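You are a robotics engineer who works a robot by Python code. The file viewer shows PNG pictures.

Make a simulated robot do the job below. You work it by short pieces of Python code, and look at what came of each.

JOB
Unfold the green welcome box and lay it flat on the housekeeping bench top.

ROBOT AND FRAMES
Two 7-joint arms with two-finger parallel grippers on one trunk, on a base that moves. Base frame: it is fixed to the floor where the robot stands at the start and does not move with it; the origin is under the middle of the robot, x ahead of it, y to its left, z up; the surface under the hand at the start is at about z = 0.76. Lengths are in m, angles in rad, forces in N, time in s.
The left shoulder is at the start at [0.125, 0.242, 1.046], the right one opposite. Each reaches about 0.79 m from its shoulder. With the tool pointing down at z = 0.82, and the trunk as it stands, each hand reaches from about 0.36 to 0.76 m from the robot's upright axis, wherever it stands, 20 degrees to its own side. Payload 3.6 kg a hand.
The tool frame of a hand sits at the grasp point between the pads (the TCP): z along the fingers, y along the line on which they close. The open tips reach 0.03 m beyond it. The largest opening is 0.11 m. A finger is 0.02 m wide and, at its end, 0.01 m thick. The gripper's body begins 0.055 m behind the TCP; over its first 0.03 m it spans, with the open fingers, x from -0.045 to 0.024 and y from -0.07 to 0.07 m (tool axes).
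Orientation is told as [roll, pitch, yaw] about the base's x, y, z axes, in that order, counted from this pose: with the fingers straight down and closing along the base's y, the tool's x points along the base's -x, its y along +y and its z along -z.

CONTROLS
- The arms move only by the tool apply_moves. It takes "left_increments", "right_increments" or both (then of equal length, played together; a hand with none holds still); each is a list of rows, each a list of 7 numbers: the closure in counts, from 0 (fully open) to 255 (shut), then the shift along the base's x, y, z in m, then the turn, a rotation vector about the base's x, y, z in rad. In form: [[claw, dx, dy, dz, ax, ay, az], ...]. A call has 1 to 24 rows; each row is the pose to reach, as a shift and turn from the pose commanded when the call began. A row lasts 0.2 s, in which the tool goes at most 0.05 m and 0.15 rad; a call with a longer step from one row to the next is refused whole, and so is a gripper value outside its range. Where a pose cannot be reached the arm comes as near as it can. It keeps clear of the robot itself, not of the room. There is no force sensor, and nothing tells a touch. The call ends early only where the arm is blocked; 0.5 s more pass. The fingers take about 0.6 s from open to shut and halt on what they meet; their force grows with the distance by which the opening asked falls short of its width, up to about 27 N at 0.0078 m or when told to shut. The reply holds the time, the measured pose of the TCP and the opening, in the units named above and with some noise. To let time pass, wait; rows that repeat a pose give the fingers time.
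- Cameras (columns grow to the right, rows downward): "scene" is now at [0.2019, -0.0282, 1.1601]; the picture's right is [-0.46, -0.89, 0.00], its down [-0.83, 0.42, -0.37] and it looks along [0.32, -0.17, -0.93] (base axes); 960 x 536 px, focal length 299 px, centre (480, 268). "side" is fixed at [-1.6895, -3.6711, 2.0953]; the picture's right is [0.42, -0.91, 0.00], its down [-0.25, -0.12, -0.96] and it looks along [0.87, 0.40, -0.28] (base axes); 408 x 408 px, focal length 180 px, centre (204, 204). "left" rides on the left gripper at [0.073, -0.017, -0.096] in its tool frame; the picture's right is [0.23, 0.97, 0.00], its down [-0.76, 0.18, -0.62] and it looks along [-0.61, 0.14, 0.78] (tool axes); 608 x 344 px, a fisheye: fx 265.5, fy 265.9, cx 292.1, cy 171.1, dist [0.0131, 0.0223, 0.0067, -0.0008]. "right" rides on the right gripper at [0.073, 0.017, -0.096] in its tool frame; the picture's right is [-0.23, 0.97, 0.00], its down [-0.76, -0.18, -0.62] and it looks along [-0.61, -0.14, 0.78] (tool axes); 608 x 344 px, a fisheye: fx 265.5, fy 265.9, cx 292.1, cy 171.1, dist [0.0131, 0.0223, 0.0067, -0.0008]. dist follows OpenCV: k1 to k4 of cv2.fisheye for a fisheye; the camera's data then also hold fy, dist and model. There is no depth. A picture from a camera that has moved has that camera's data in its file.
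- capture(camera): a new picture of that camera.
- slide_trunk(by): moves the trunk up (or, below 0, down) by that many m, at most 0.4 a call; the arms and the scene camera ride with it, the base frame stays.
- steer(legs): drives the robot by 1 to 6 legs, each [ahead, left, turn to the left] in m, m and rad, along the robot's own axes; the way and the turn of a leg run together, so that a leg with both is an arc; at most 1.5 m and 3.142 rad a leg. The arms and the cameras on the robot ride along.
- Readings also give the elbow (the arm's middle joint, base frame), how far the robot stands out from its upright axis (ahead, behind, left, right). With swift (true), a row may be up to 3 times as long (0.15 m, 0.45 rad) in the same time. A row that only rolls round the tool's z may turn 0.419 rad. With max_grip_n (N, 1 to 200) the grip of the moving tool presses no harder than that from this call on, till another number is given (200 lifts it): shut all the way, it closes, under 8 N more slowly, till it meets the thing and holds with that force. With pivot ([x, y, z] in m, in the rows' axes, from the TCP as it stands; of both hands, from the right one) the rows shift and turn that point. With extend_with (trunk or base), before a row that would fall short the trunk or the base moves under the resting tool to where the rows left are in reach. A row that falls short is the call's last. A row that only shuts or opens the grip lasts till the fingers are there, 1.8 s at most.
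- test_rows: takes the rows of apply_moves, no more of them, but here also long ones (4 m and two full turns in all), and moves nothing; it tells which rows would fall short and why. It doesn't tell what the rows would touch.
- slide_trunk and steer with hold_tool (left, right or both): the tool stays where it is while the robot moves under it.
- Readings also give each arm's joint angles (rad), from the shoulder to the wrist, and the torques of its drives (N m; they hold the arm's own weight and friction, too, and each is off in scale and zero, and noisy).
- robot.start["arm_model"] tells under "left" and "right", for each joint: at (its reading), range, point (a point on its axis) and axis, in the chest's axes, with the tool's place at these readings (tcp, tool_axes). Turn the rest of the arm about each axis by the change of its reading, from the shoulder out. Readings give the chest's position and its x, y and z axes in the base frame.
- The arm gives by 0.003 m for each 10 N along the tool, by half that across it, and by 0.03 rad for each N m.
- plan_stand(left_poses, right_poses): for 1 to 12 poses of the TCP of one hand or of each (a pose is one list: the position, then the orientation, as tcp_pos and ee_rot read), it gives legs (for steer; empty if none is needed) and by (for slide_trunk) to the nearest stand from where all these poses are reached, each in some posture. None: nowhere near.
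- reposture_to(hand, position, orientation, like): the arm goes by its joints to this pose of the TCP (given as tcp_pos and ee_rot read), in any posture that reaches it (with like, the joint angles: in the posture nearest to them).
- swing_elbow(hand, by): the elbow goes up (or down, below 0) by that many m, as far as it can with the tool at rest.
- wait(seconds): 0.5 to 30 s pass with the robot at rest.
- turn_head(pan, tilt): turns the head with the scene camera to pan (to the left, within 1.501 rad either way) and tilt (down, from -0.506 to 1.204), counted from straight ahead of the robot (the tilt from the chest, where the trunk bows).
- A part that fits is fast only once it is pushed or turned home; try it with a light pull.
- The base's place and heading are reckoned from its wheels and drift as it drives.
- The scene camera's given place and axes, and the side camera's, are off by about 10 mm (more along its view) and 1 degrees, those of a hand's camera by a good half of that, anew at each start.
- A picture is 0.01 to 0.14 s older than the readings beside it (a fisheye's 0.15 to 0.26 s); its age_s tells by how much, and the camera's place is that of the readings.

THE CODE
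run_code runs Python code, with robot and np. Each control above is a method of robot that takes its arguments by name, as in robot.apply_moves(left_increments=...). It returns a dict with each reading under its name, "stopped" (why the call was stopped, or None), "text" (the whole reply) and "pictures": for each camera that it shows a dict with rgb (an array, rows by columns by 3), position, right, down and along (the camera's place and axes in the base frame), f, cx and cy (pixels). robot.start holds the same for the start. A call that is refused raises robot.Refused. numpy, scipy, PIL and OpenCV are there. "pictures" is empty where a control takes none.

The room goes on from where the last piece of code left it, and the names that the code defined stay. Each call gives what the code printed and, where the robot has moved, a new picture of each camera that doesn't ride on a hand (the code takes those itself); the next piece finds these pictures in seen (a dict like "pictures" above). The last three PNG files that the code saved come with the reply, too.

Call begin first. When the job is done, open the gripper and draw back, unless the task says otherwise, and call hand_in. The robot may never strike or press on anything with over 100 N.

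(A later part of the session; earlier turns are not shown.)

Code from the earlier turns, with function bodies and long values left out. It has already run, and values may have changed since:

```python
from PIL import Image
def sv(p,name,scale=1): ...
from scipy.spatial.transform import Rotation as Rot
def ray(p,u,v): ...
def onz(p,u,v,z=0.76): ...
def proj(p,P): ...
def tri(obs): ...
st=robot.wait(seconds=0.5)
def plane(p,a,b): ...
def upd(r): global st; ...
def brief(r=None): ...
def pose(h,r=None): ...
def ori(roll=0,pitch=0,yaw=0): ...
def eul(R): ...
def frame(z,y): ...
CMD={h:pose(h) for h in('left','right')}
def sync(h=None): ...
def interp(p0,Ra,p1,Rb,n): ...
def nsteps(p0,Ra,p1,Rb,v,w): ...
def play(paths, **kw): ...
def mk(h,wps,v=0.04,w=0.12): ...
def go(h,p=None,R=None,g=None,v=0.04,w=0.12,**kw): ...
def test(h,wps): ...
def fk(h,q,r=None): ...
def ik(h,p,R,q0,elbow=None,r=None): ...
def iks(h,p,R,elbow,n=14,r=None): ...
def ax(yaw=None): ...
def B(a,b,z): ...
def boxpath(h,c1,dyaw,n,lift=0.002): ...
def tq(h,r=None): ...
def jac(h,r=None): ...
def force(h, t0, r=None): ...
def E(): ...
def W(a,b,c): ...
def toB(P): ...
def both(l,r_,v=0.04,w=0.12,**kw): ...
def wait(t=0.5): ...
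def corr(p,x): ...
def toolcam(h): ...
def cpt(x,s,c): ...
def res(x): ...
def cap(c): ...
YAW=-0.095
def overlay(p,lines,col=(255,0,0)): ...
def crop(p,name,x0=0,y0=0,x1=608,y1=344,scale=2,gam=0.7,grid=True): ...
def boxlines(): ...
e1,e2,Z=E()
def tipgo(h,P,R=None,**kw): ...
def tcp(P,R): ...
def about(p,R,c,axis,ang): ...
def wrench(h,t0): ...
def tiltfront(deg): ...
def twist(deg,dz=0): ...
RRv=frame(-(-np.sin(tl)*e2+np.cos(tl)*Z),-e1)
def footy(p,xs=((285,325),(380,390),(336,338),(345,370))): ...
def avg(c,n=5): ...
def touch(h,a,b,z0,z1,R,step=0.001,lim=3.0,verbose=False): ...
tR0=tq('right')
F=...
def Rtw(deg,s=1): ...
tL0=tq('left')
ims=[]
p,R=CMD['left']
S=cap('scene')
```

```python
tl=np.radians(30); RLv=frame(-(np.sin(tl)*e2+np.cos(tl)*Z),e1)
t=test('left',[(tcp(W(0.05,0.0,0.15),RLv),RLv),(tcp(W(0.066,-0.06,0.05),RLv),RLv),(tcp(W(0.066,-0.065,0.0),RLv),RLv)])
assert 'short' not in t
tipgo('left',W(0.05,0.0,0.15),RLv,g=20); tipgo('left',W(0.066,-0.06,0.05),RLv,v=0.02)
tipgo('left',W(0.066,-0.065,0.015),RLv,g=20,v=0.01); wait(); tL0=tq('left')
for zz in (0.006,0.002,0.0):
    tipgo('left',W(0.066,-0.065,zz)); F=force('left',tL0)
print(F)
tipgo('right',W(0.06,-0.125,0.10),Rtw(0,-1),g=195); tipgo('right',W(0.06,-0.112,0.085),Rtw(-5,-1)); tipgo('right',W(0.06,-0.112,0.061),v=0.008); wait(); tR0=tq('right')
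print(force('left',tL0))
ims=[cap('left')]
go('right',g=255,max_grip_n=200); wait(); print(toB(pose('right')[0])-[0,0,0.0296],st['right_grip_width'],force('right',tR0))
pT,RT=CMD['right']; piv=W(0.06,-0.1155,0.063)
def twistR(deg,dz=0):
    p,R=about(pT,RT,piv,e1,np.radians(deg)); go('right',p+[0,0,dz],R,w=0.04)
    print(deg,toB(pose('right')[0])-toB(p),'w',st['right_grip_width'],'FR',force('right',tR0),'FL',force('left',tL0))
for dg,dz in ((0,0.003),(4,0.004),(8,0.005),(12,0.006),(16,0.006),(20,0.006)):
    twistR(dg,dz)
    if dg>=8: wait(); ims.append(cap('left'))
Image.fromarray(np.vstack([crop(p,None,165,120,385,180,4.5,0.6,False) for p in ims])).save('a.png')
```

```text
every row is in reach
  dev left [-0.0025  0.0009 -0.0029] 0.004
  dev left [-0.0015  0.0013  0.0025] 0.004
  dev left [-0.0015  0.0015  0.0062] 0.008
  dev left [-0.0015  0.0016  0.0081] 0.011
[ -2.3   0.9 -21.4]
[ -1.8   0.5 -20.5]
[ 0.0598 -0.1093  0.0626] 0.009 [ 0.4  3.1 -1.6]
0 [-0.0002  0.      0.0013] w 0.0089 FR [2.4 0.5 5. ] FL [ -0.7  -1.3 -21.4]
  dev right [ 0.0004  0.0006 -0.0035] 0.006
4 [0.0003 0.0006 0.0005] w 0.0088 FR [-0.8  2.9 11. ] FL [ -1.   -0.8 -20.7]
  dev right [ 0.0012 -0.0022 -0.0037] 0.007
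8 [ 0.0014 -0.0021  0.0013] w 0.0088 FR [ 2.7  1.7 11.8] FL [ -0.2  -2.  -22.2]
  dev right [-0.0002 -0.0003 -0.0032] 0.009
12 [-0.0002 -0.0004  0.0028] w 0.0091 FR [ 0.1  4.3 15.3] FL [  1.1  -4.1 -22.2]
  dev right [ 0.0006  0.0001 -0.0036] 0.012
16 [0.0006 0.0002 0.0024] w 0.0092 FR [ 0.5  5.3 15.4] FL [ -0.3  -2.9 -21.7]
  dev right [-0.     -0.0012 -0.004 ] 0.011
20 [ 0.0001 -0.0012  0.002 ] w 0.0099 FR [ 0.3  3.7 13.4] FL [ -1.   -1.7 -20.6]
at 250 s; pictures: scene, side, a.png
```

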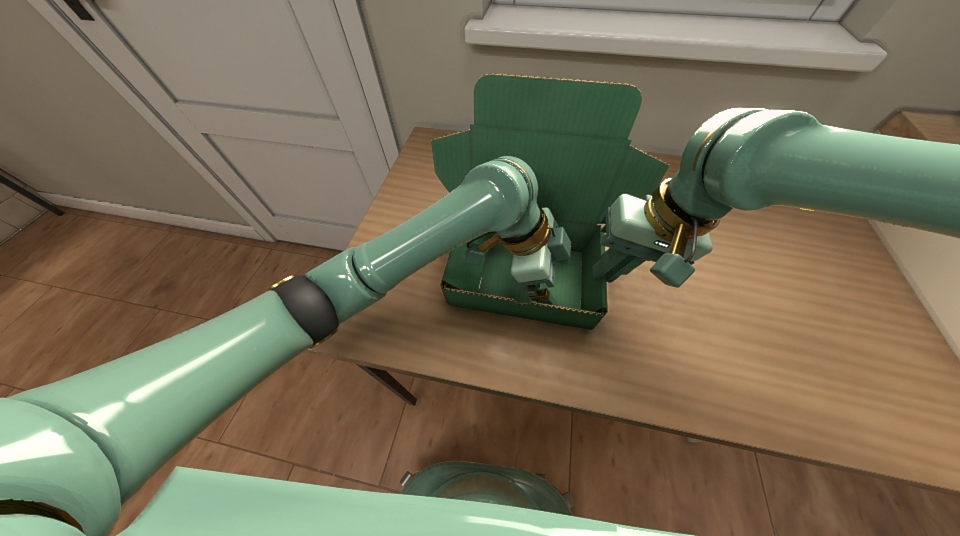

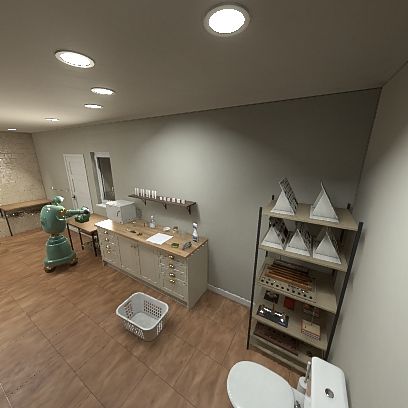

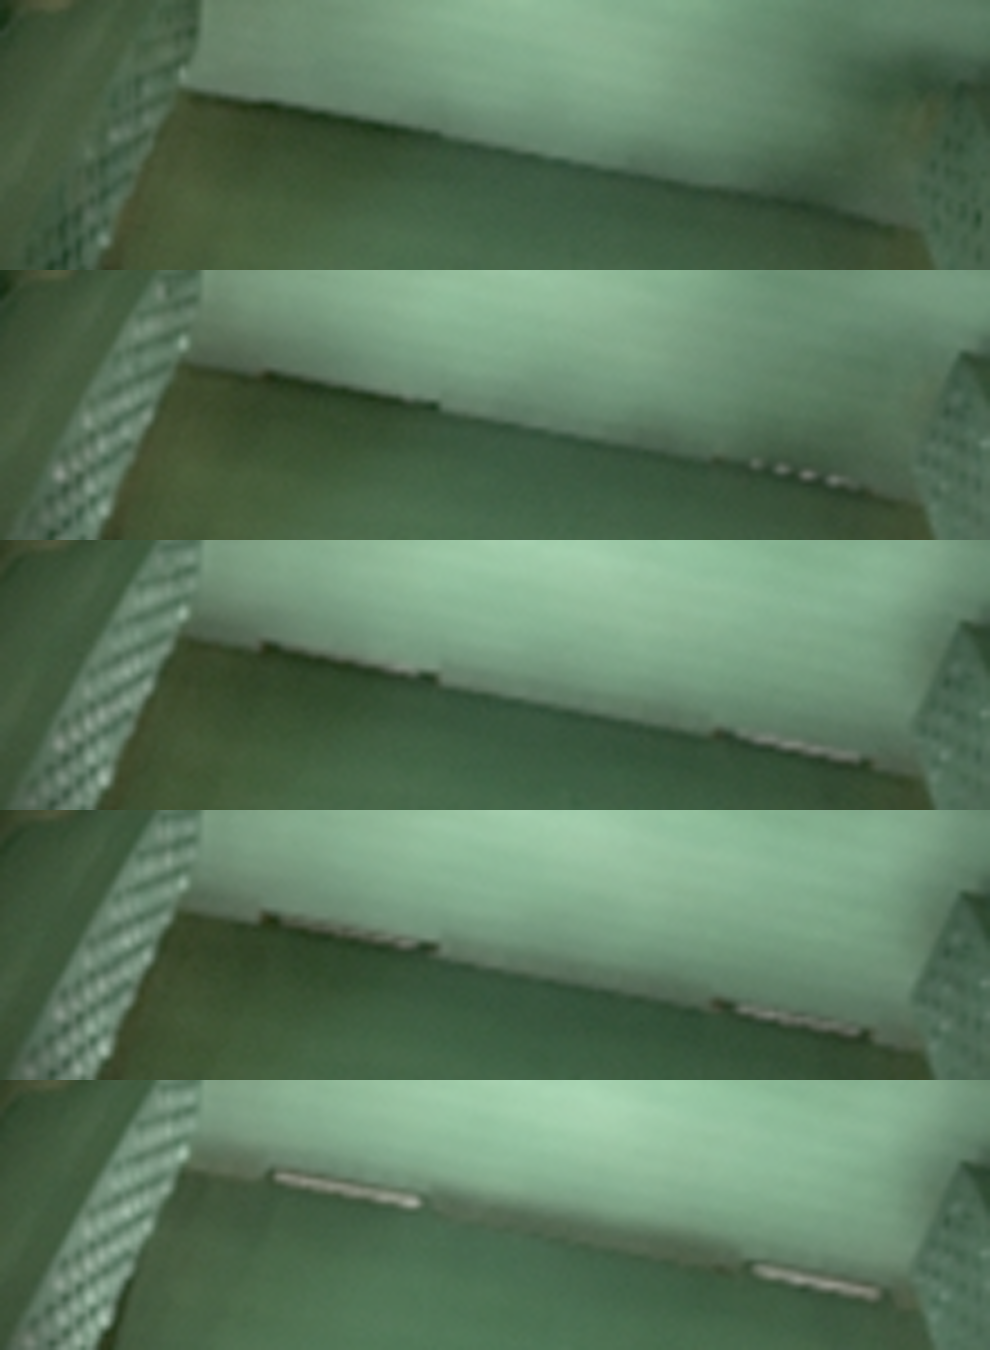

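```python
for dg,dz in ((25,0.004),(30,0.003),(35,0.002),(40,0.002)):
    twistR(dg,dz)
go('right',g=190); wait(); crop(cap('left'),'a.png',120,60,450,240,3,0.6)
p,R=CMD['right']; go('right',p-R.as_matrix()[:,2]*0.04,v=0.02); go('right',W(0.0,-0.21,0.17),ori(0,0,YAW))
print(st['left_elbow'])
tipgo('left',W(0.066,-0.06,0.012),v=0.01); tipgo('left',W(0.06,-0.04,0.04),g=150,v=0.015); tipgo('left',W(0.05,-0.02,0.13)); tipgo('left',W(0.0,0.20,0.14),ori(0,0,YAW)); wait()
S=cap('scene'); crop(overlay(S,boxlines()),'b.png',410,180,650,345,5,0.6); brief(); print(st['left_elbow'])
```

```text
25 [0.0008 0.0005 0.0022] w 0.0106 FR [2.  4.3 5.4] FL [ -1.3  -2.8 -21.1]
30 [ 0.001  -0.001   0.0026] w 0.0108 FR [1.5 6.9 3.8] FL [ -1.   -3.4 -21.5]
35 [ 0.0015 -0.0012  0.0029] w 0.0111 FR [1.1 6.4 1.3] FL [ -2.   -1.3 -20.4]
40 [ 0.0007 -0.0009  0.0028] w 0.0112 FR [ 1.   5.9 -0.7] FL [ -2.2  -2.2 -20.4]
[0.2198, 0.2528, 0.8627]
t 265.1 stopped None
  left [0.3029, 0.1695, 0.9291] [0.001, -0.002, -0.097] w 0.0458 q [1.834, 0.812, -1.419, 2.215, 2.375, -2.091, 2.026]
  right [0.2669, -0.2406, 0.9299] [0.002, -0.003, -0.094] w 0.0281 q [2.039, 1.1, -1.628, 2.381, 2.353, -1.936, 2.0]
[0.2287, 0.4481, 1.0815]
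at 265 s; pictures: scene, side, a.png, b.png
```

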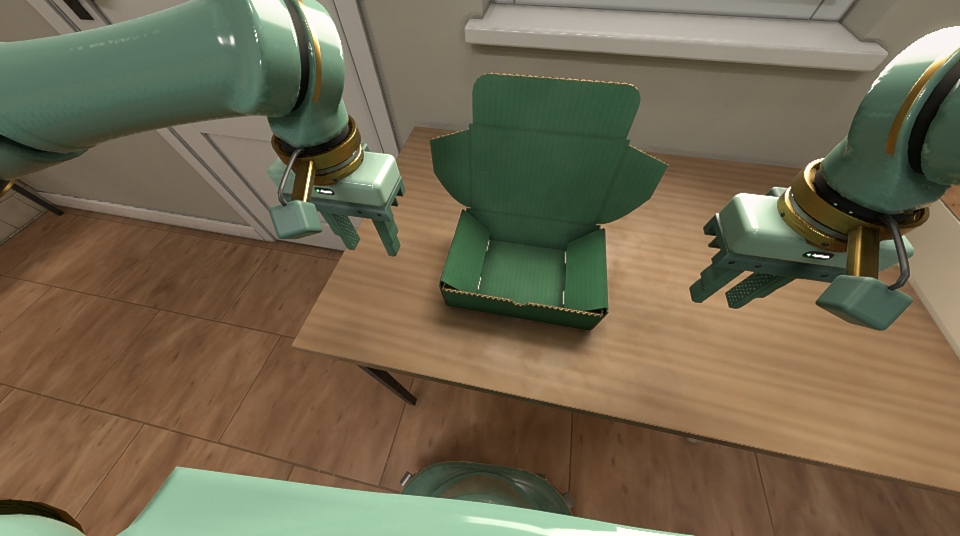

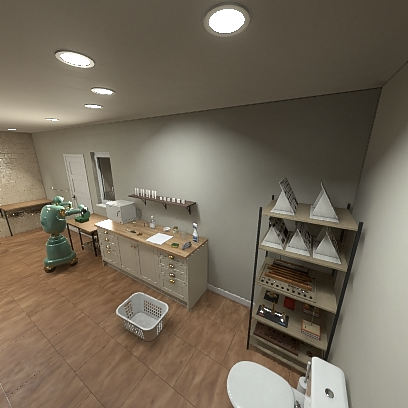

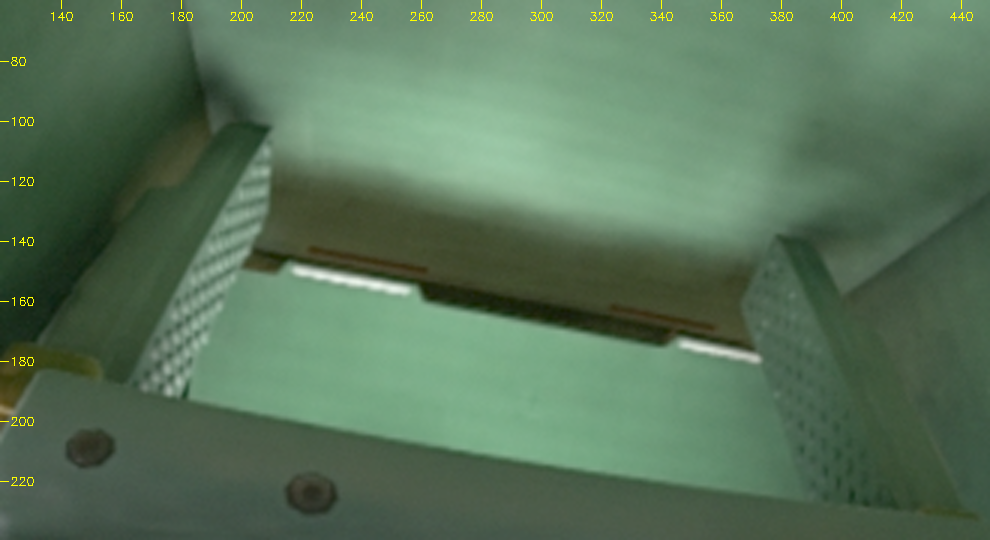

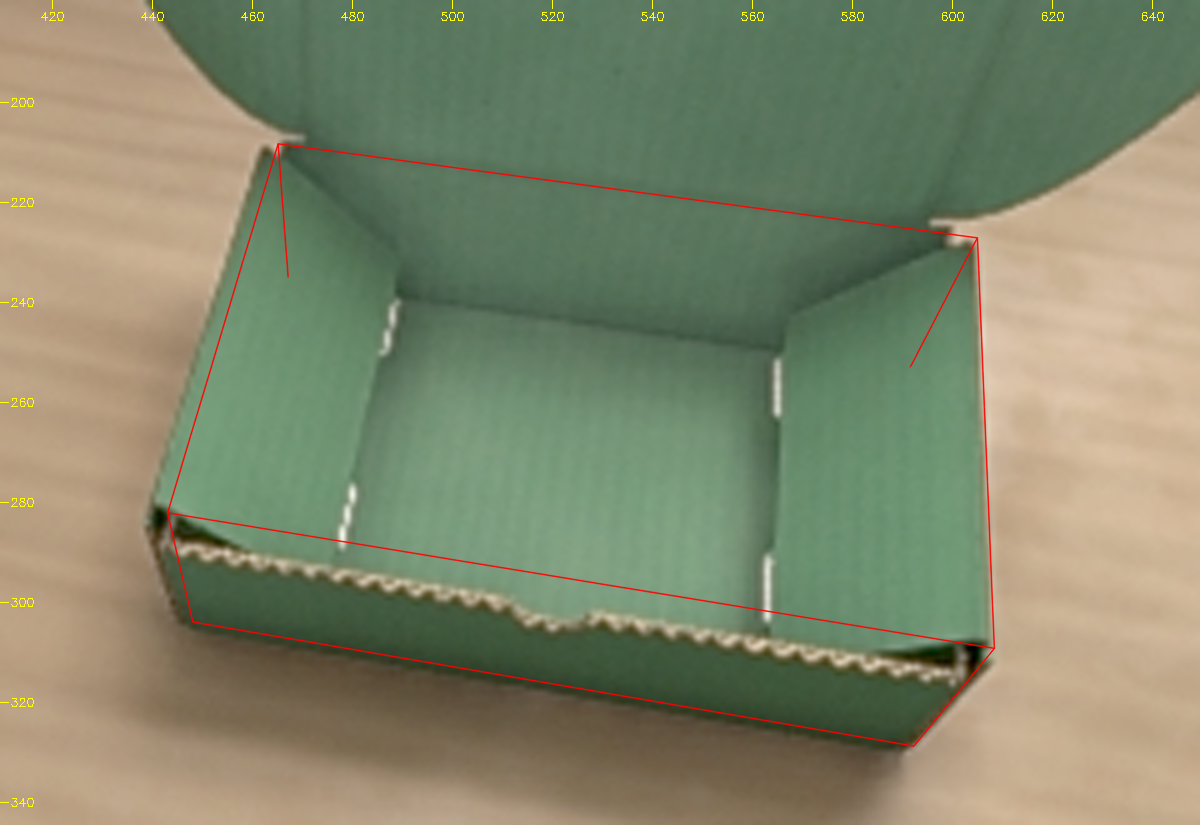

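```python
def Rside(deg,s=1):
    tl=np.radians(deg); return frame(-(s*np.sin(tl)*e2+np.cos(tl)*Z),s*e1)
def hold(h,a,b,R,press=0.004,g=255,zc=0.0035):
    tipgo(h,W(a,b,0.04),R,g=g,v=0.03); tipgo(h,W(a,b,0.016),R,v=0.012); wait(); t0=tq(h)
    M=R.as_matrix(); low=0.01*abs(M[2,0])+(0.01+st[h+'_grip_width']/2)*abs(M[2,1])
    tipgo(h,W(a,b,zc+low),R,v=0.005); tipgo(h,W(a,b,zc+low-press),R); print('hold',h,toB(pose(h)[0]+M[:,2]*0.0296),force(h,t0)); return t0
tipgo('right',W(0.05,-0.04,0.14),Rside(12,-1),g=255)
tR0=hold('right',0.06,-0.03,Rside(12,-1))
tipgo('left',W(0.05,0.13,0.14),Rside(15),g=255); wait()
crop(overlay(cap('left'),boxlines()),'a.png')
zm,tL0=touch('left',0.055,0.121,0.088,0.065,Rside(15),step=0.0015,lim=4,verbose=True)
crop(cap('left'),'b.png')
```

```text
dev right [-0.001  -0.0003  0.0037] 0.009
hold right [ 0.059  -0.0304  0.0056] [-1.  -1.6 -8.4]
  dev left [-0.0034  0.0016  0.    ] 0.002
0.0865 [0.0535 0.1227 0.0873] [ 0.6 -1.  -0.4]
0.085 [0.0531 0.1218 0.0848] [ 0.8 -1.7 -1. ]
0.0835 [0.0534 0.1228 0.0837] [ 0.3 -0.2  0.1]
0.082 [0.0528 0.1215 0.0829] [ 0.6 -1.4 -0.9]
  dev left [-0.0028  0.002  -0.0004] 0.002
0.0805 [0.052  0.1229 0.0805] [ 0.  -0.1 -0.6]
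0.079 [0.054  0.1218 0.0797] [ 0.8 -1.5 -1.9]
0.0775 [0.053  0.1226 0.0773] [ 0.4 -0.8 -0.6]
0.076 [0.0533 0.1227 0.0765] [ 0.1 -1.6 -3.3]
0.0745 [0.0532 0.1226 0.0764] [-1.6 -0.3 -6.7]
touch left [0.0532 0.1226 0.0764] [-1.6 -0.3 -6.7]
at 284 s; pictures: scene, side, a.png, b.png
```

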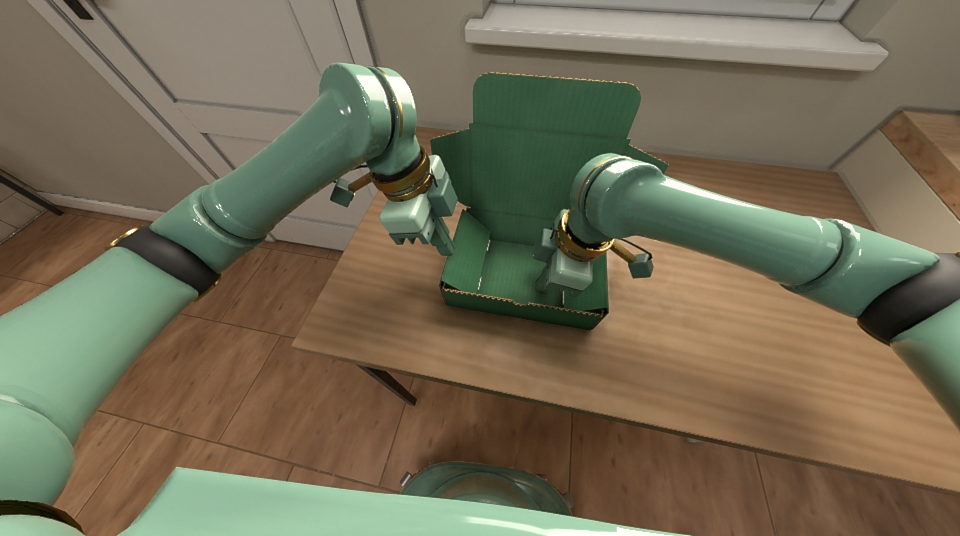

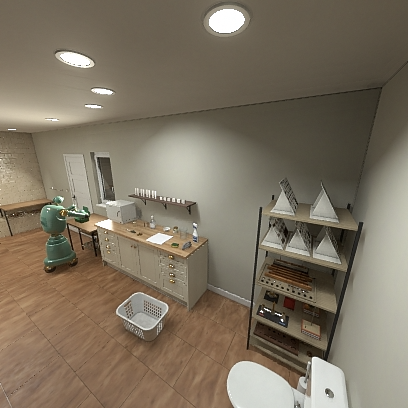

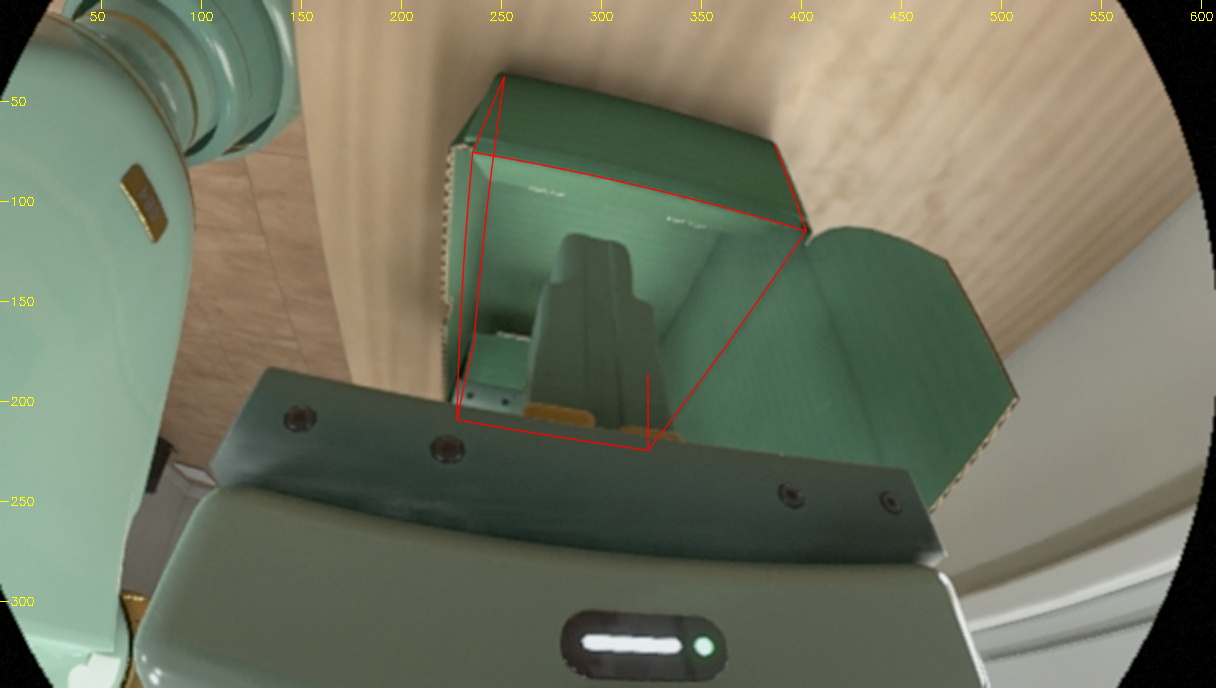

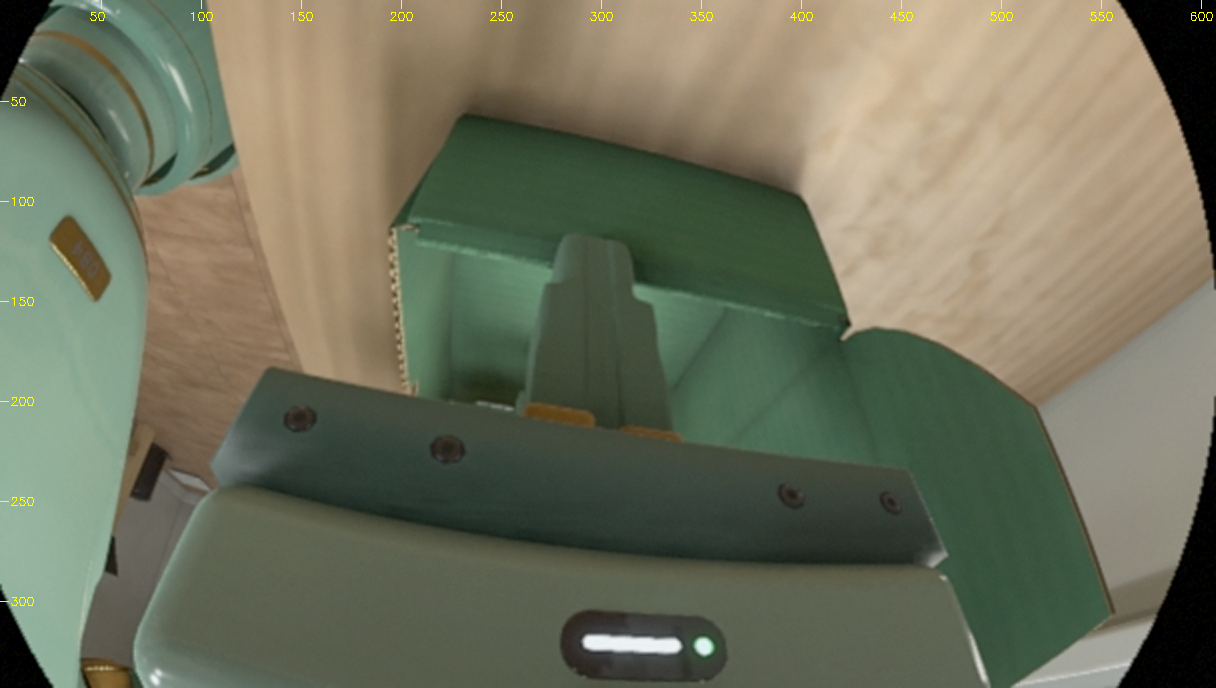

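```python
pT,RT=CMD['left']; pT=pT-[0,0,0.001]; piv=W(0.055,0.116,0.0015)
def roll(h,deg,s,t0,hand=0.5):
    z=RT.as_matrix()[:,2]; tip=pT+z*0.03
    tp,_=about(tip,RT,piv,-s*e1,np.radians(deg)); R=Rot.from_rotvec(-s*e1*np.radians(deg)*hand)*RT
    tipgo(h,tp,R,v=0.006,w=0.04); print(deg,toB(pose(h)[0]+R.as_matrix()[:,2]*0.0296),force(h,t0))
for dg in (4,8,12,16): roll('left',dg,1,tL0)
wait(); crop(cap('left'),'a.png',150,30,470,230,3.5); crop(cap('scene'),'b.png',400,190,560,330,6,0.6)
```

```text
dev left [-0.0031  0.0002  0.0034] 0.011
4 [0.0519 0.126  0.0768] [-1.7  0.6 -7.2]
  dev left [-0.002   0.0023  0.0047] 0.011
8 [0.0528 0.1332 0.0772] [-0.1  0.  -8.2]
  dev left [-0.0014  0.0011  0.0026] 0.008
12 [0.0535 0.137  0.0739] [  2.5  -2.7 -11.3]
  dev left [-0.0015  0.0014  0.0038] 0.003
16 [0.0533 0.1421 0.0735] [  0.3  -1.  -11.2]
at 287 s; pictures: scene, side, a.png, b.png
```

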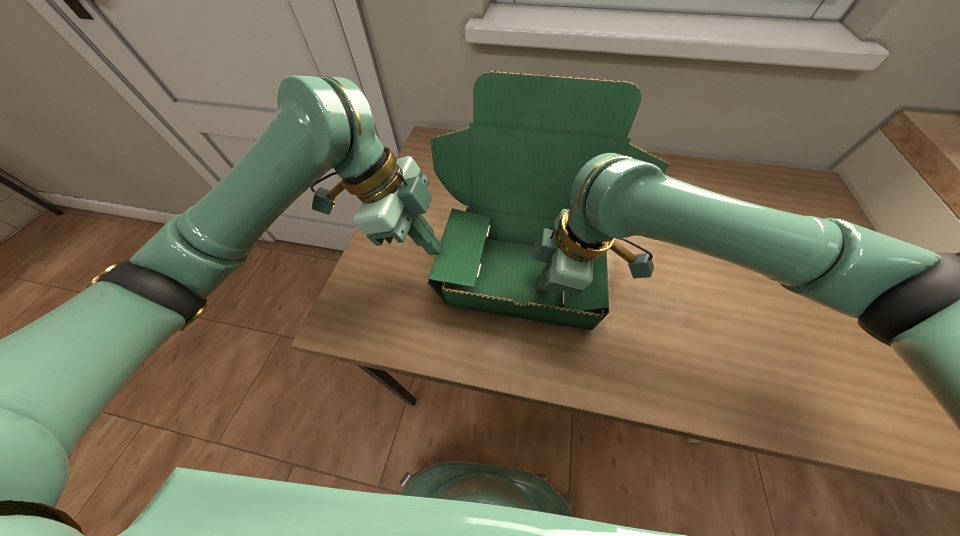

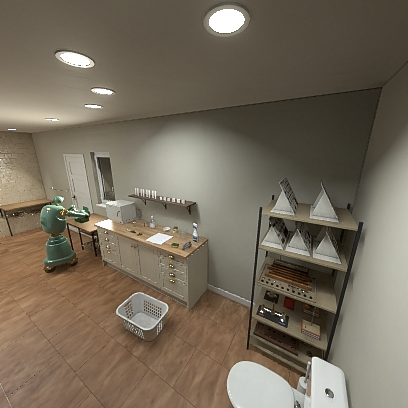

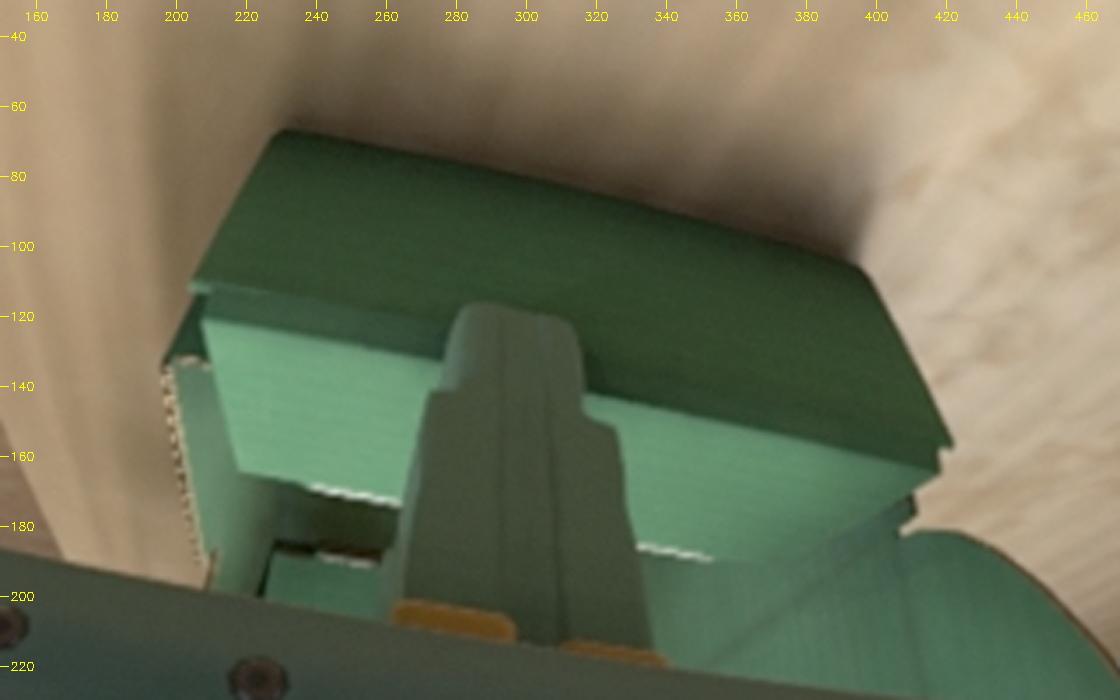

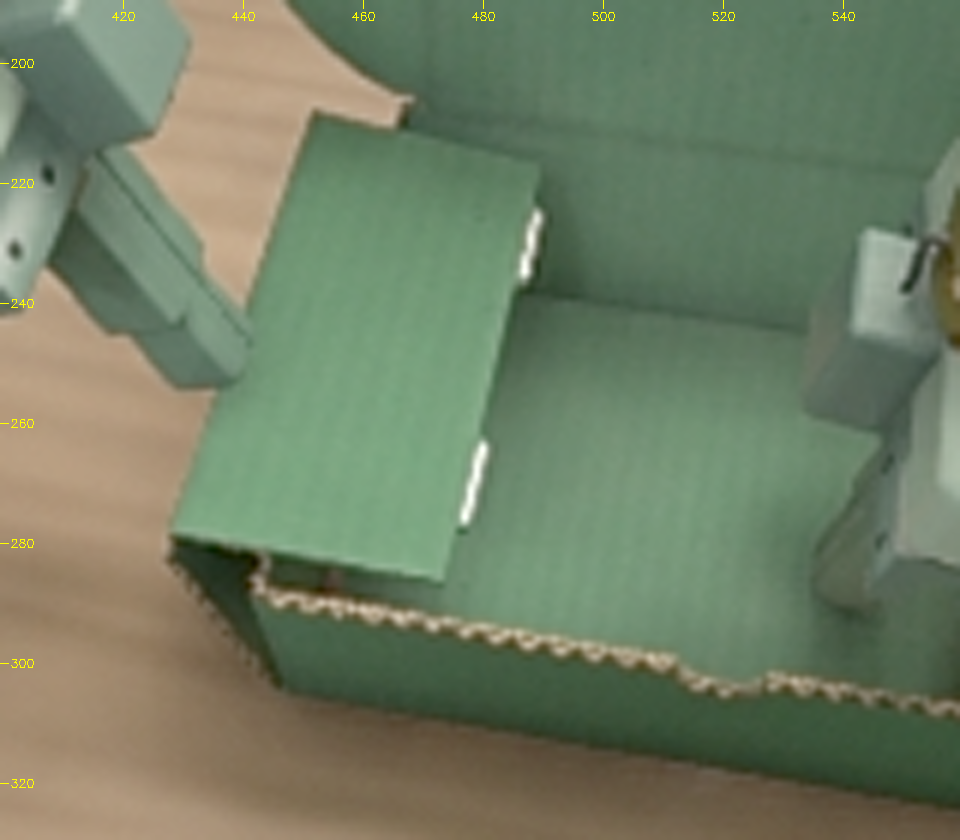

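```python
for dg in (21,26,31,36,41): roll('left',dg,1,tL0,0.5)
wait(); crop(cap('scene'),'a.png',380,190,560,330,5,0.6)
p,R=CMD['left']; go('left',p-R.as_matrix()[:,2]*0.035,v=0.02); wait()
Lq=cap('left'); Sq=cap('scene'); crop(Lq,'b.png',150,30,470,230,3.5); crop(Sq,'c.png',380,190,560,330,5,0.6); print(st['left_elbow'])
```

```text
dev left [-0.0015  0.003   0.0043] 0.008
21 [0.0532 0.1495 0.0716] [ -0.3  -2.5 -11.5]
  dev left [-0.002   0.003   0.0036] 0.01
26 [0.0527 0.155  0.068 ] [ -2.9  -2.4 -10.3]
  dev left [-0.0017  0.0031  0.0042] 0.008
31 [0.0531 0.1605 0.0652] [ -1.6  -3.5 -11. ]
  dev left [-0.0017  0.0031  0.004 ] 0.008
36 [0.053  0.1655 0.0612] [ -3.1  -4.5 -10.8]
  dev left [-0.0024  0.0047  0.0039] 0.003
41 [0.0522 0.1717 0.0568] [ -3.   -6.2 -10.5]
[0.1591, 0.4335, 0.8953]
at 293 s; pictures: scene, side, a.png, b.png, c.png
```

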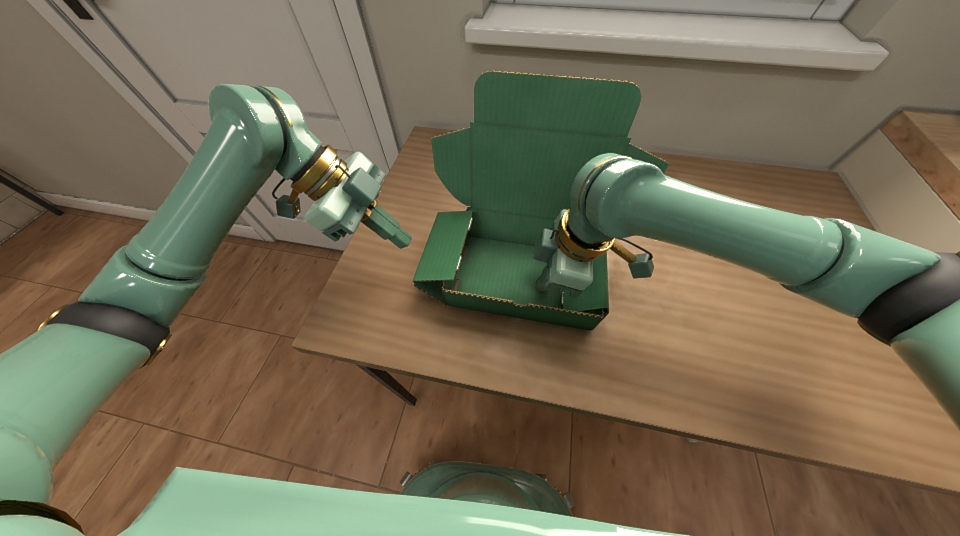

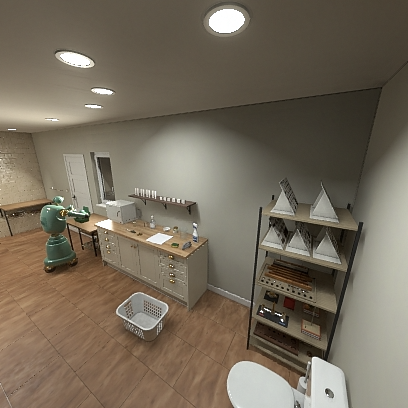

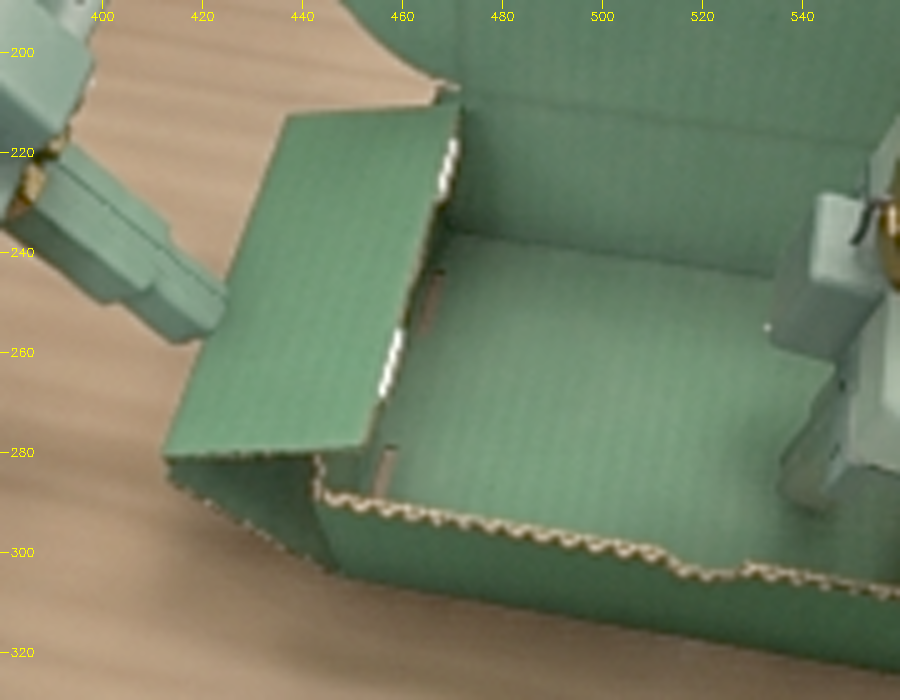

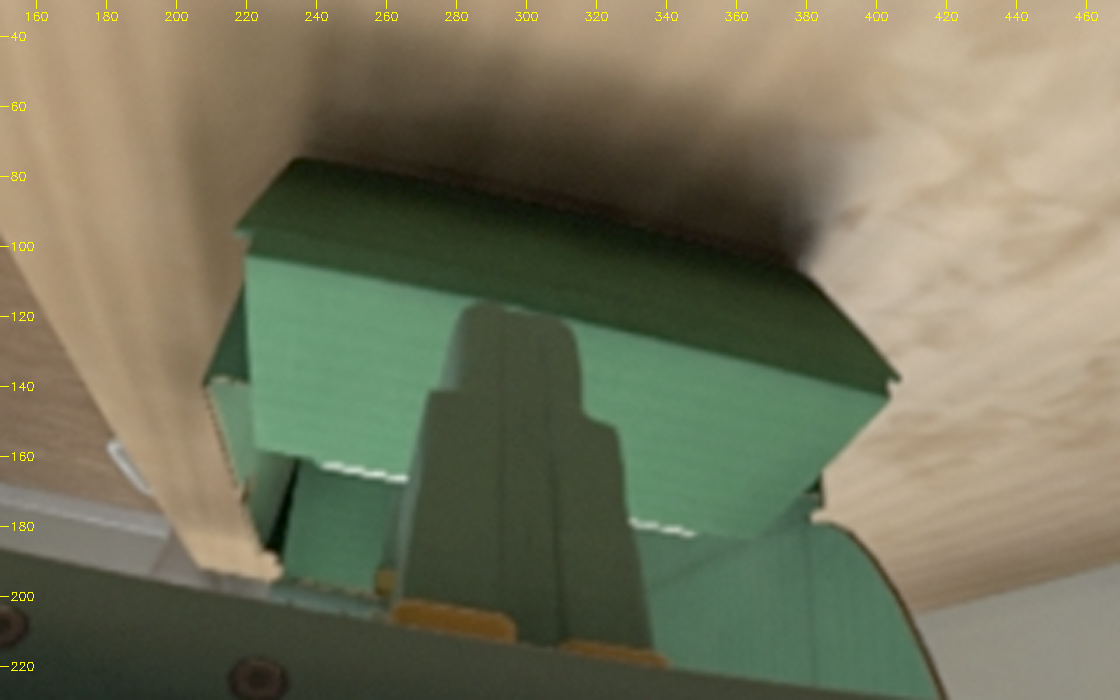

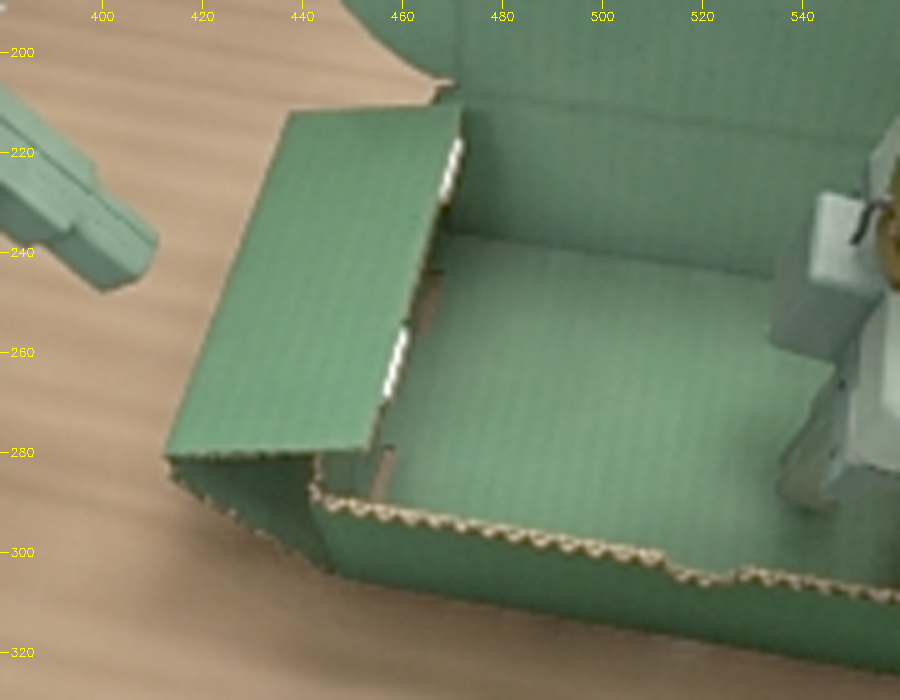

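```python
for n,a,b in [('foot front',(221.5,157.8),(453.1,279.1)),('foot rear',(363.8,183.8),(471.5,210.1)),('ridge front',(220.1,102.1),(412.7,280.9)),('ridge rear',(404,143),(437.5,211.7)),('front wall top L',(208,139.5),(442,287.5))]:
    X,e=tri([(Lq,*a),(Sq,*b)]); print(n,toB(X),e)
def tip(h): 
    p,R=pose(h); return toB(p+R.as_matrix()[:,2]*0.0296)
t=test('left',[(tcp(W(0.07,0.12,0.14),Rtw(0)),Rtw(0)),(tcp(W(0.08,0.08,0.06),Rtw(-5)),Rtw(-5)),(tcp(W(0.08,0.15,0.06),Rtw(0)),Rtw(0)),(tcp(W(0.08,0.235,0.005),Rtw(0)),Rtw(0))])
tipgo('left',W(0.06,0.17,0.13),Rside(20)); tipgo('left',W(0.065,0.12,0.13),Rtw(0)); tipgo('left',W(0.075,0.085,0.10),Rtw(0),v=0.02); wait()
crop(cap('left'),'a.png')
```

```text
foot front [0.0028 0.1021 0.0791] [0.0005, 0.0005]
foot rear [0.1387 0.1033 0.0794] [0.0006, 0.0006]
ridge front [0.0008 0.1661 0.0582] [0.0001, 0.0001]
ridge rear [0.1435 0.1663 0.0591] [0.0002, 0.0002]
front wall top L [-0.0095  0.1168  0.07  ] [0.0013, 0.0013]
every row is in reach
at 299 s; pictures: scene, side, a.png
```

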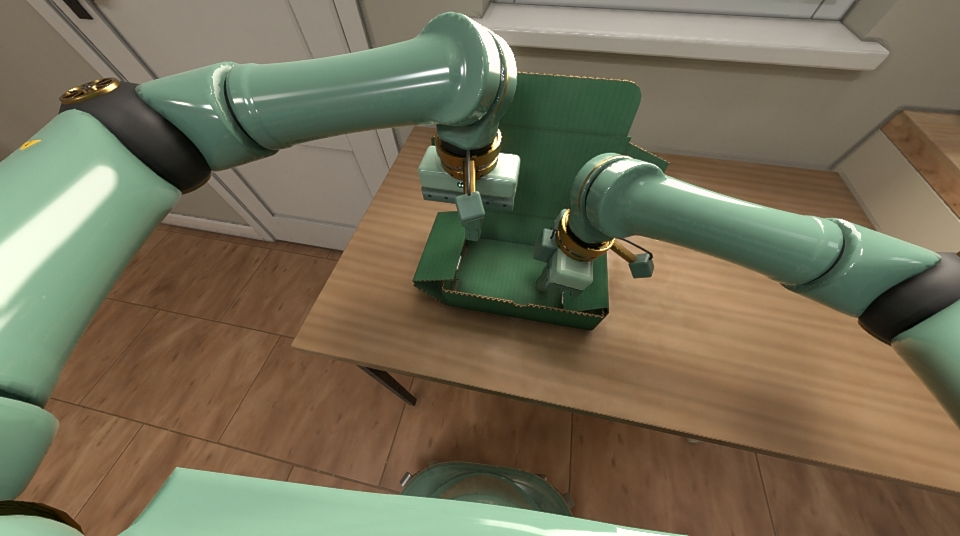

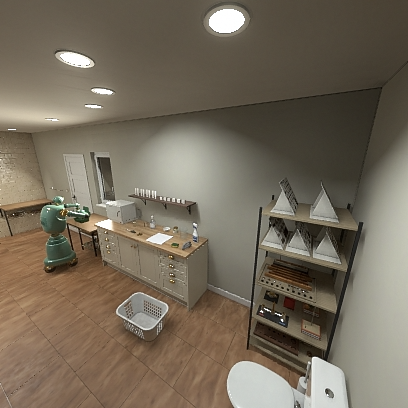

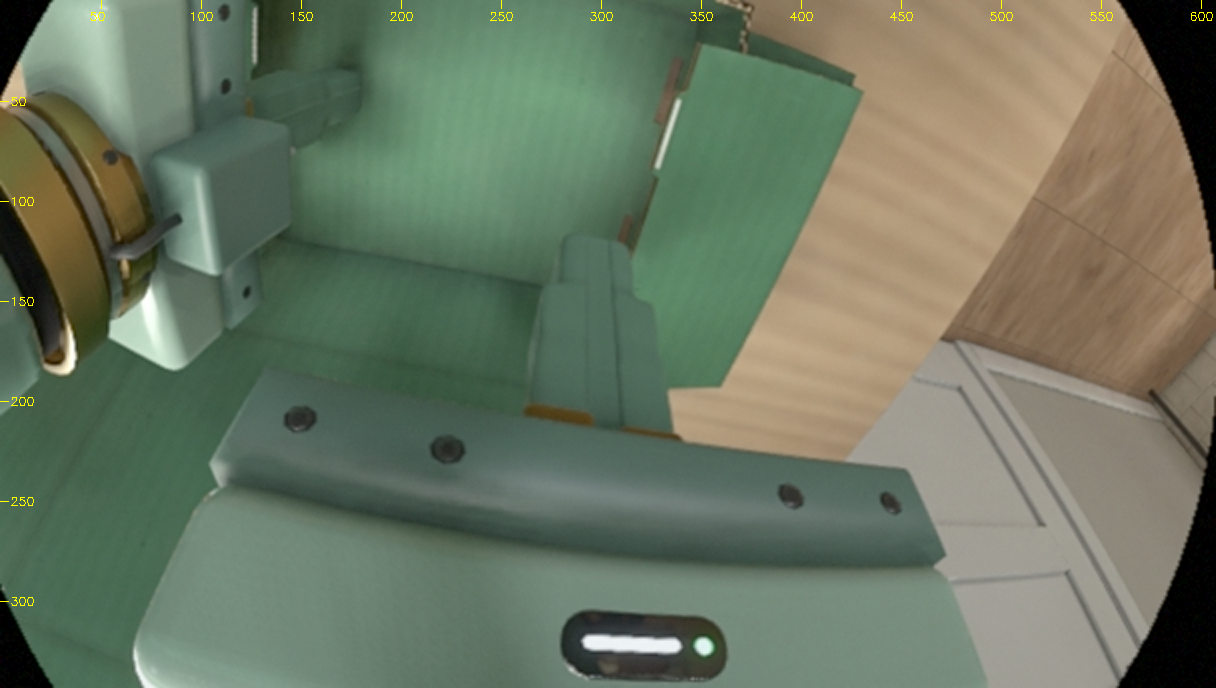

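```python
def path(h,pts,R=None,v=0.008,t0=None,**kw):
    R=R or CMD[h][1]
    r=play({h:mk(h,[(tcp(W(*p),R),R) for p in pts],v)},**kw); print(h,tip(h),force(h,t0) if t0 is not None else '')
path('left',[(0.08,0.085,0.10),(0.08,0.085,0.064)],v=0.012); tL0=tq('left')
path('left',[(0.08,0.093,0.065),(0.08,0.10,0.072),(0.08,0.11,0.079),(0.08,0.128,0.081)],v=0.005,t0=tL0); wait()
crop(cap('left'),'a.png',200,0,560,240,3); crop(cap('scene'),'b.png',370,190,550,330,5,0.6)
```

```text
left [0.0779 0.0858 0.0636] 
left [0.0787 0.1298 0.0804] [-0.7  1.4  0.9]
at 303 s; pictures: scene, side, a.png, b.png
```

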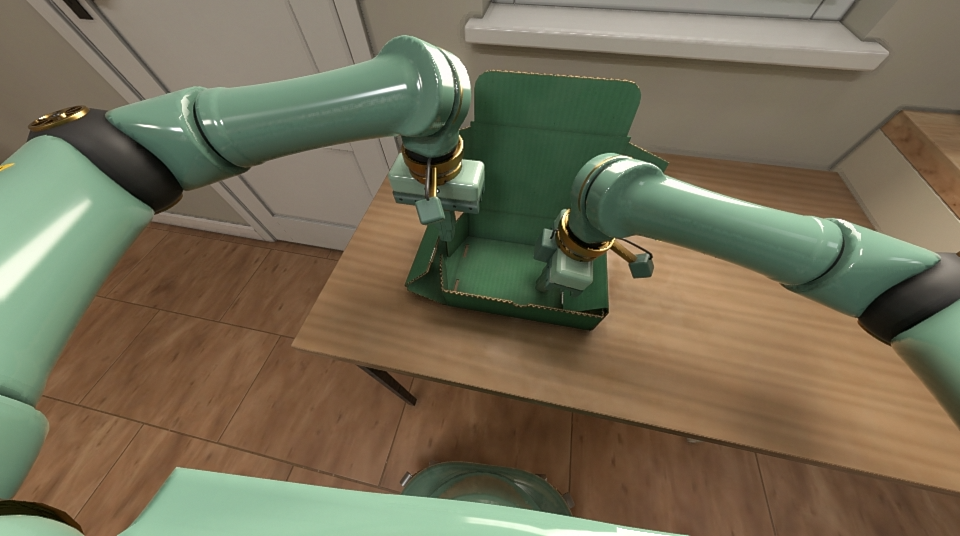

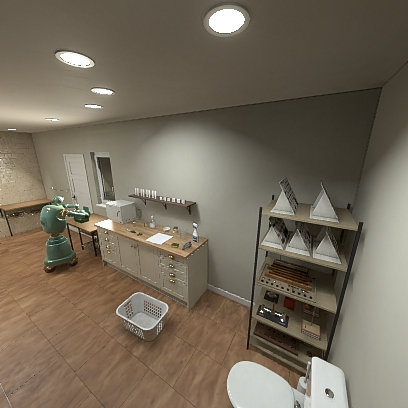

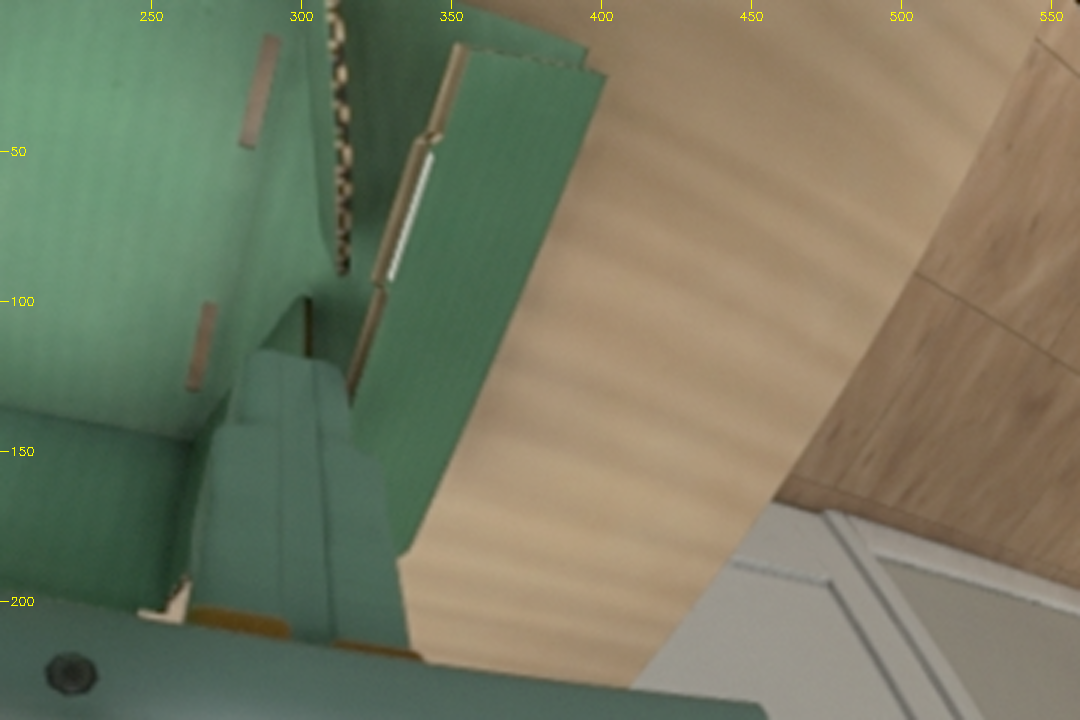

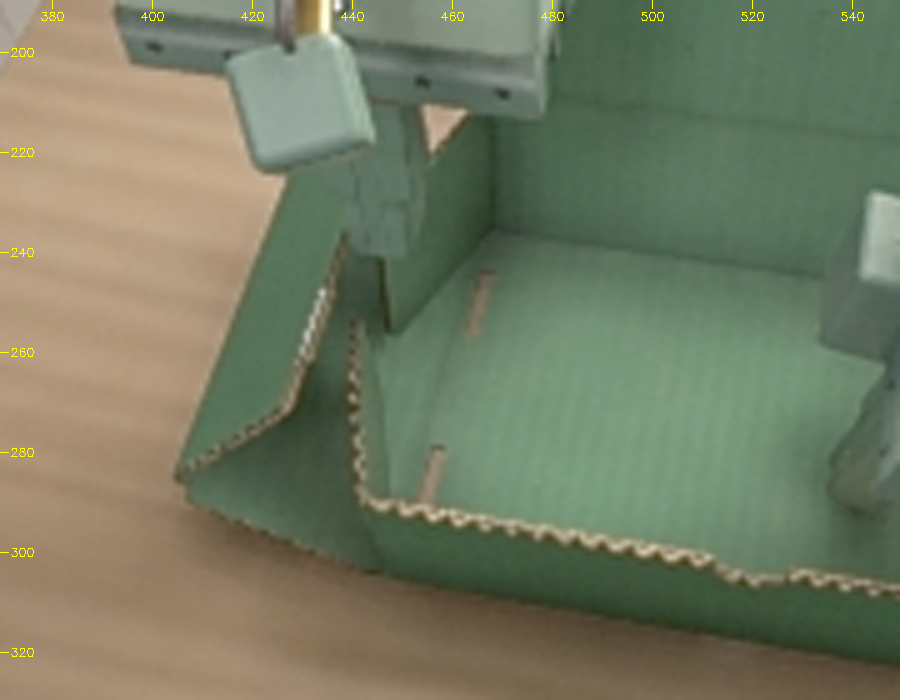

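```python
path('left',[(0.075,0.145,0.076),(0.072,0.158,0.068),(0.072,0.172,0.05),(0.072,0.19,0.035)],v=0.006,t0=tL0); wait()
crop(cap('scene'),'a.png',340,190,520,330,4,0.6)
path('left',[(0.072,0.21,0.022),(0.072,0.225,0.012)],v=0.006,t0=tL0); wait()
crop(cap('scene'),'b.png',340,190,520,330,4,0.6); crop(cap('left'),'c.png',100,0,500,240,3)
```

```text
left [0.0695 0.1905 0.0345] [-1.   2.2 -2.7]
left [0.0706 0.2262 0.0114] [-1.   0.7 -3.5]
at 310 s; pictures: scene, side, a.png, b.png, c.png
```

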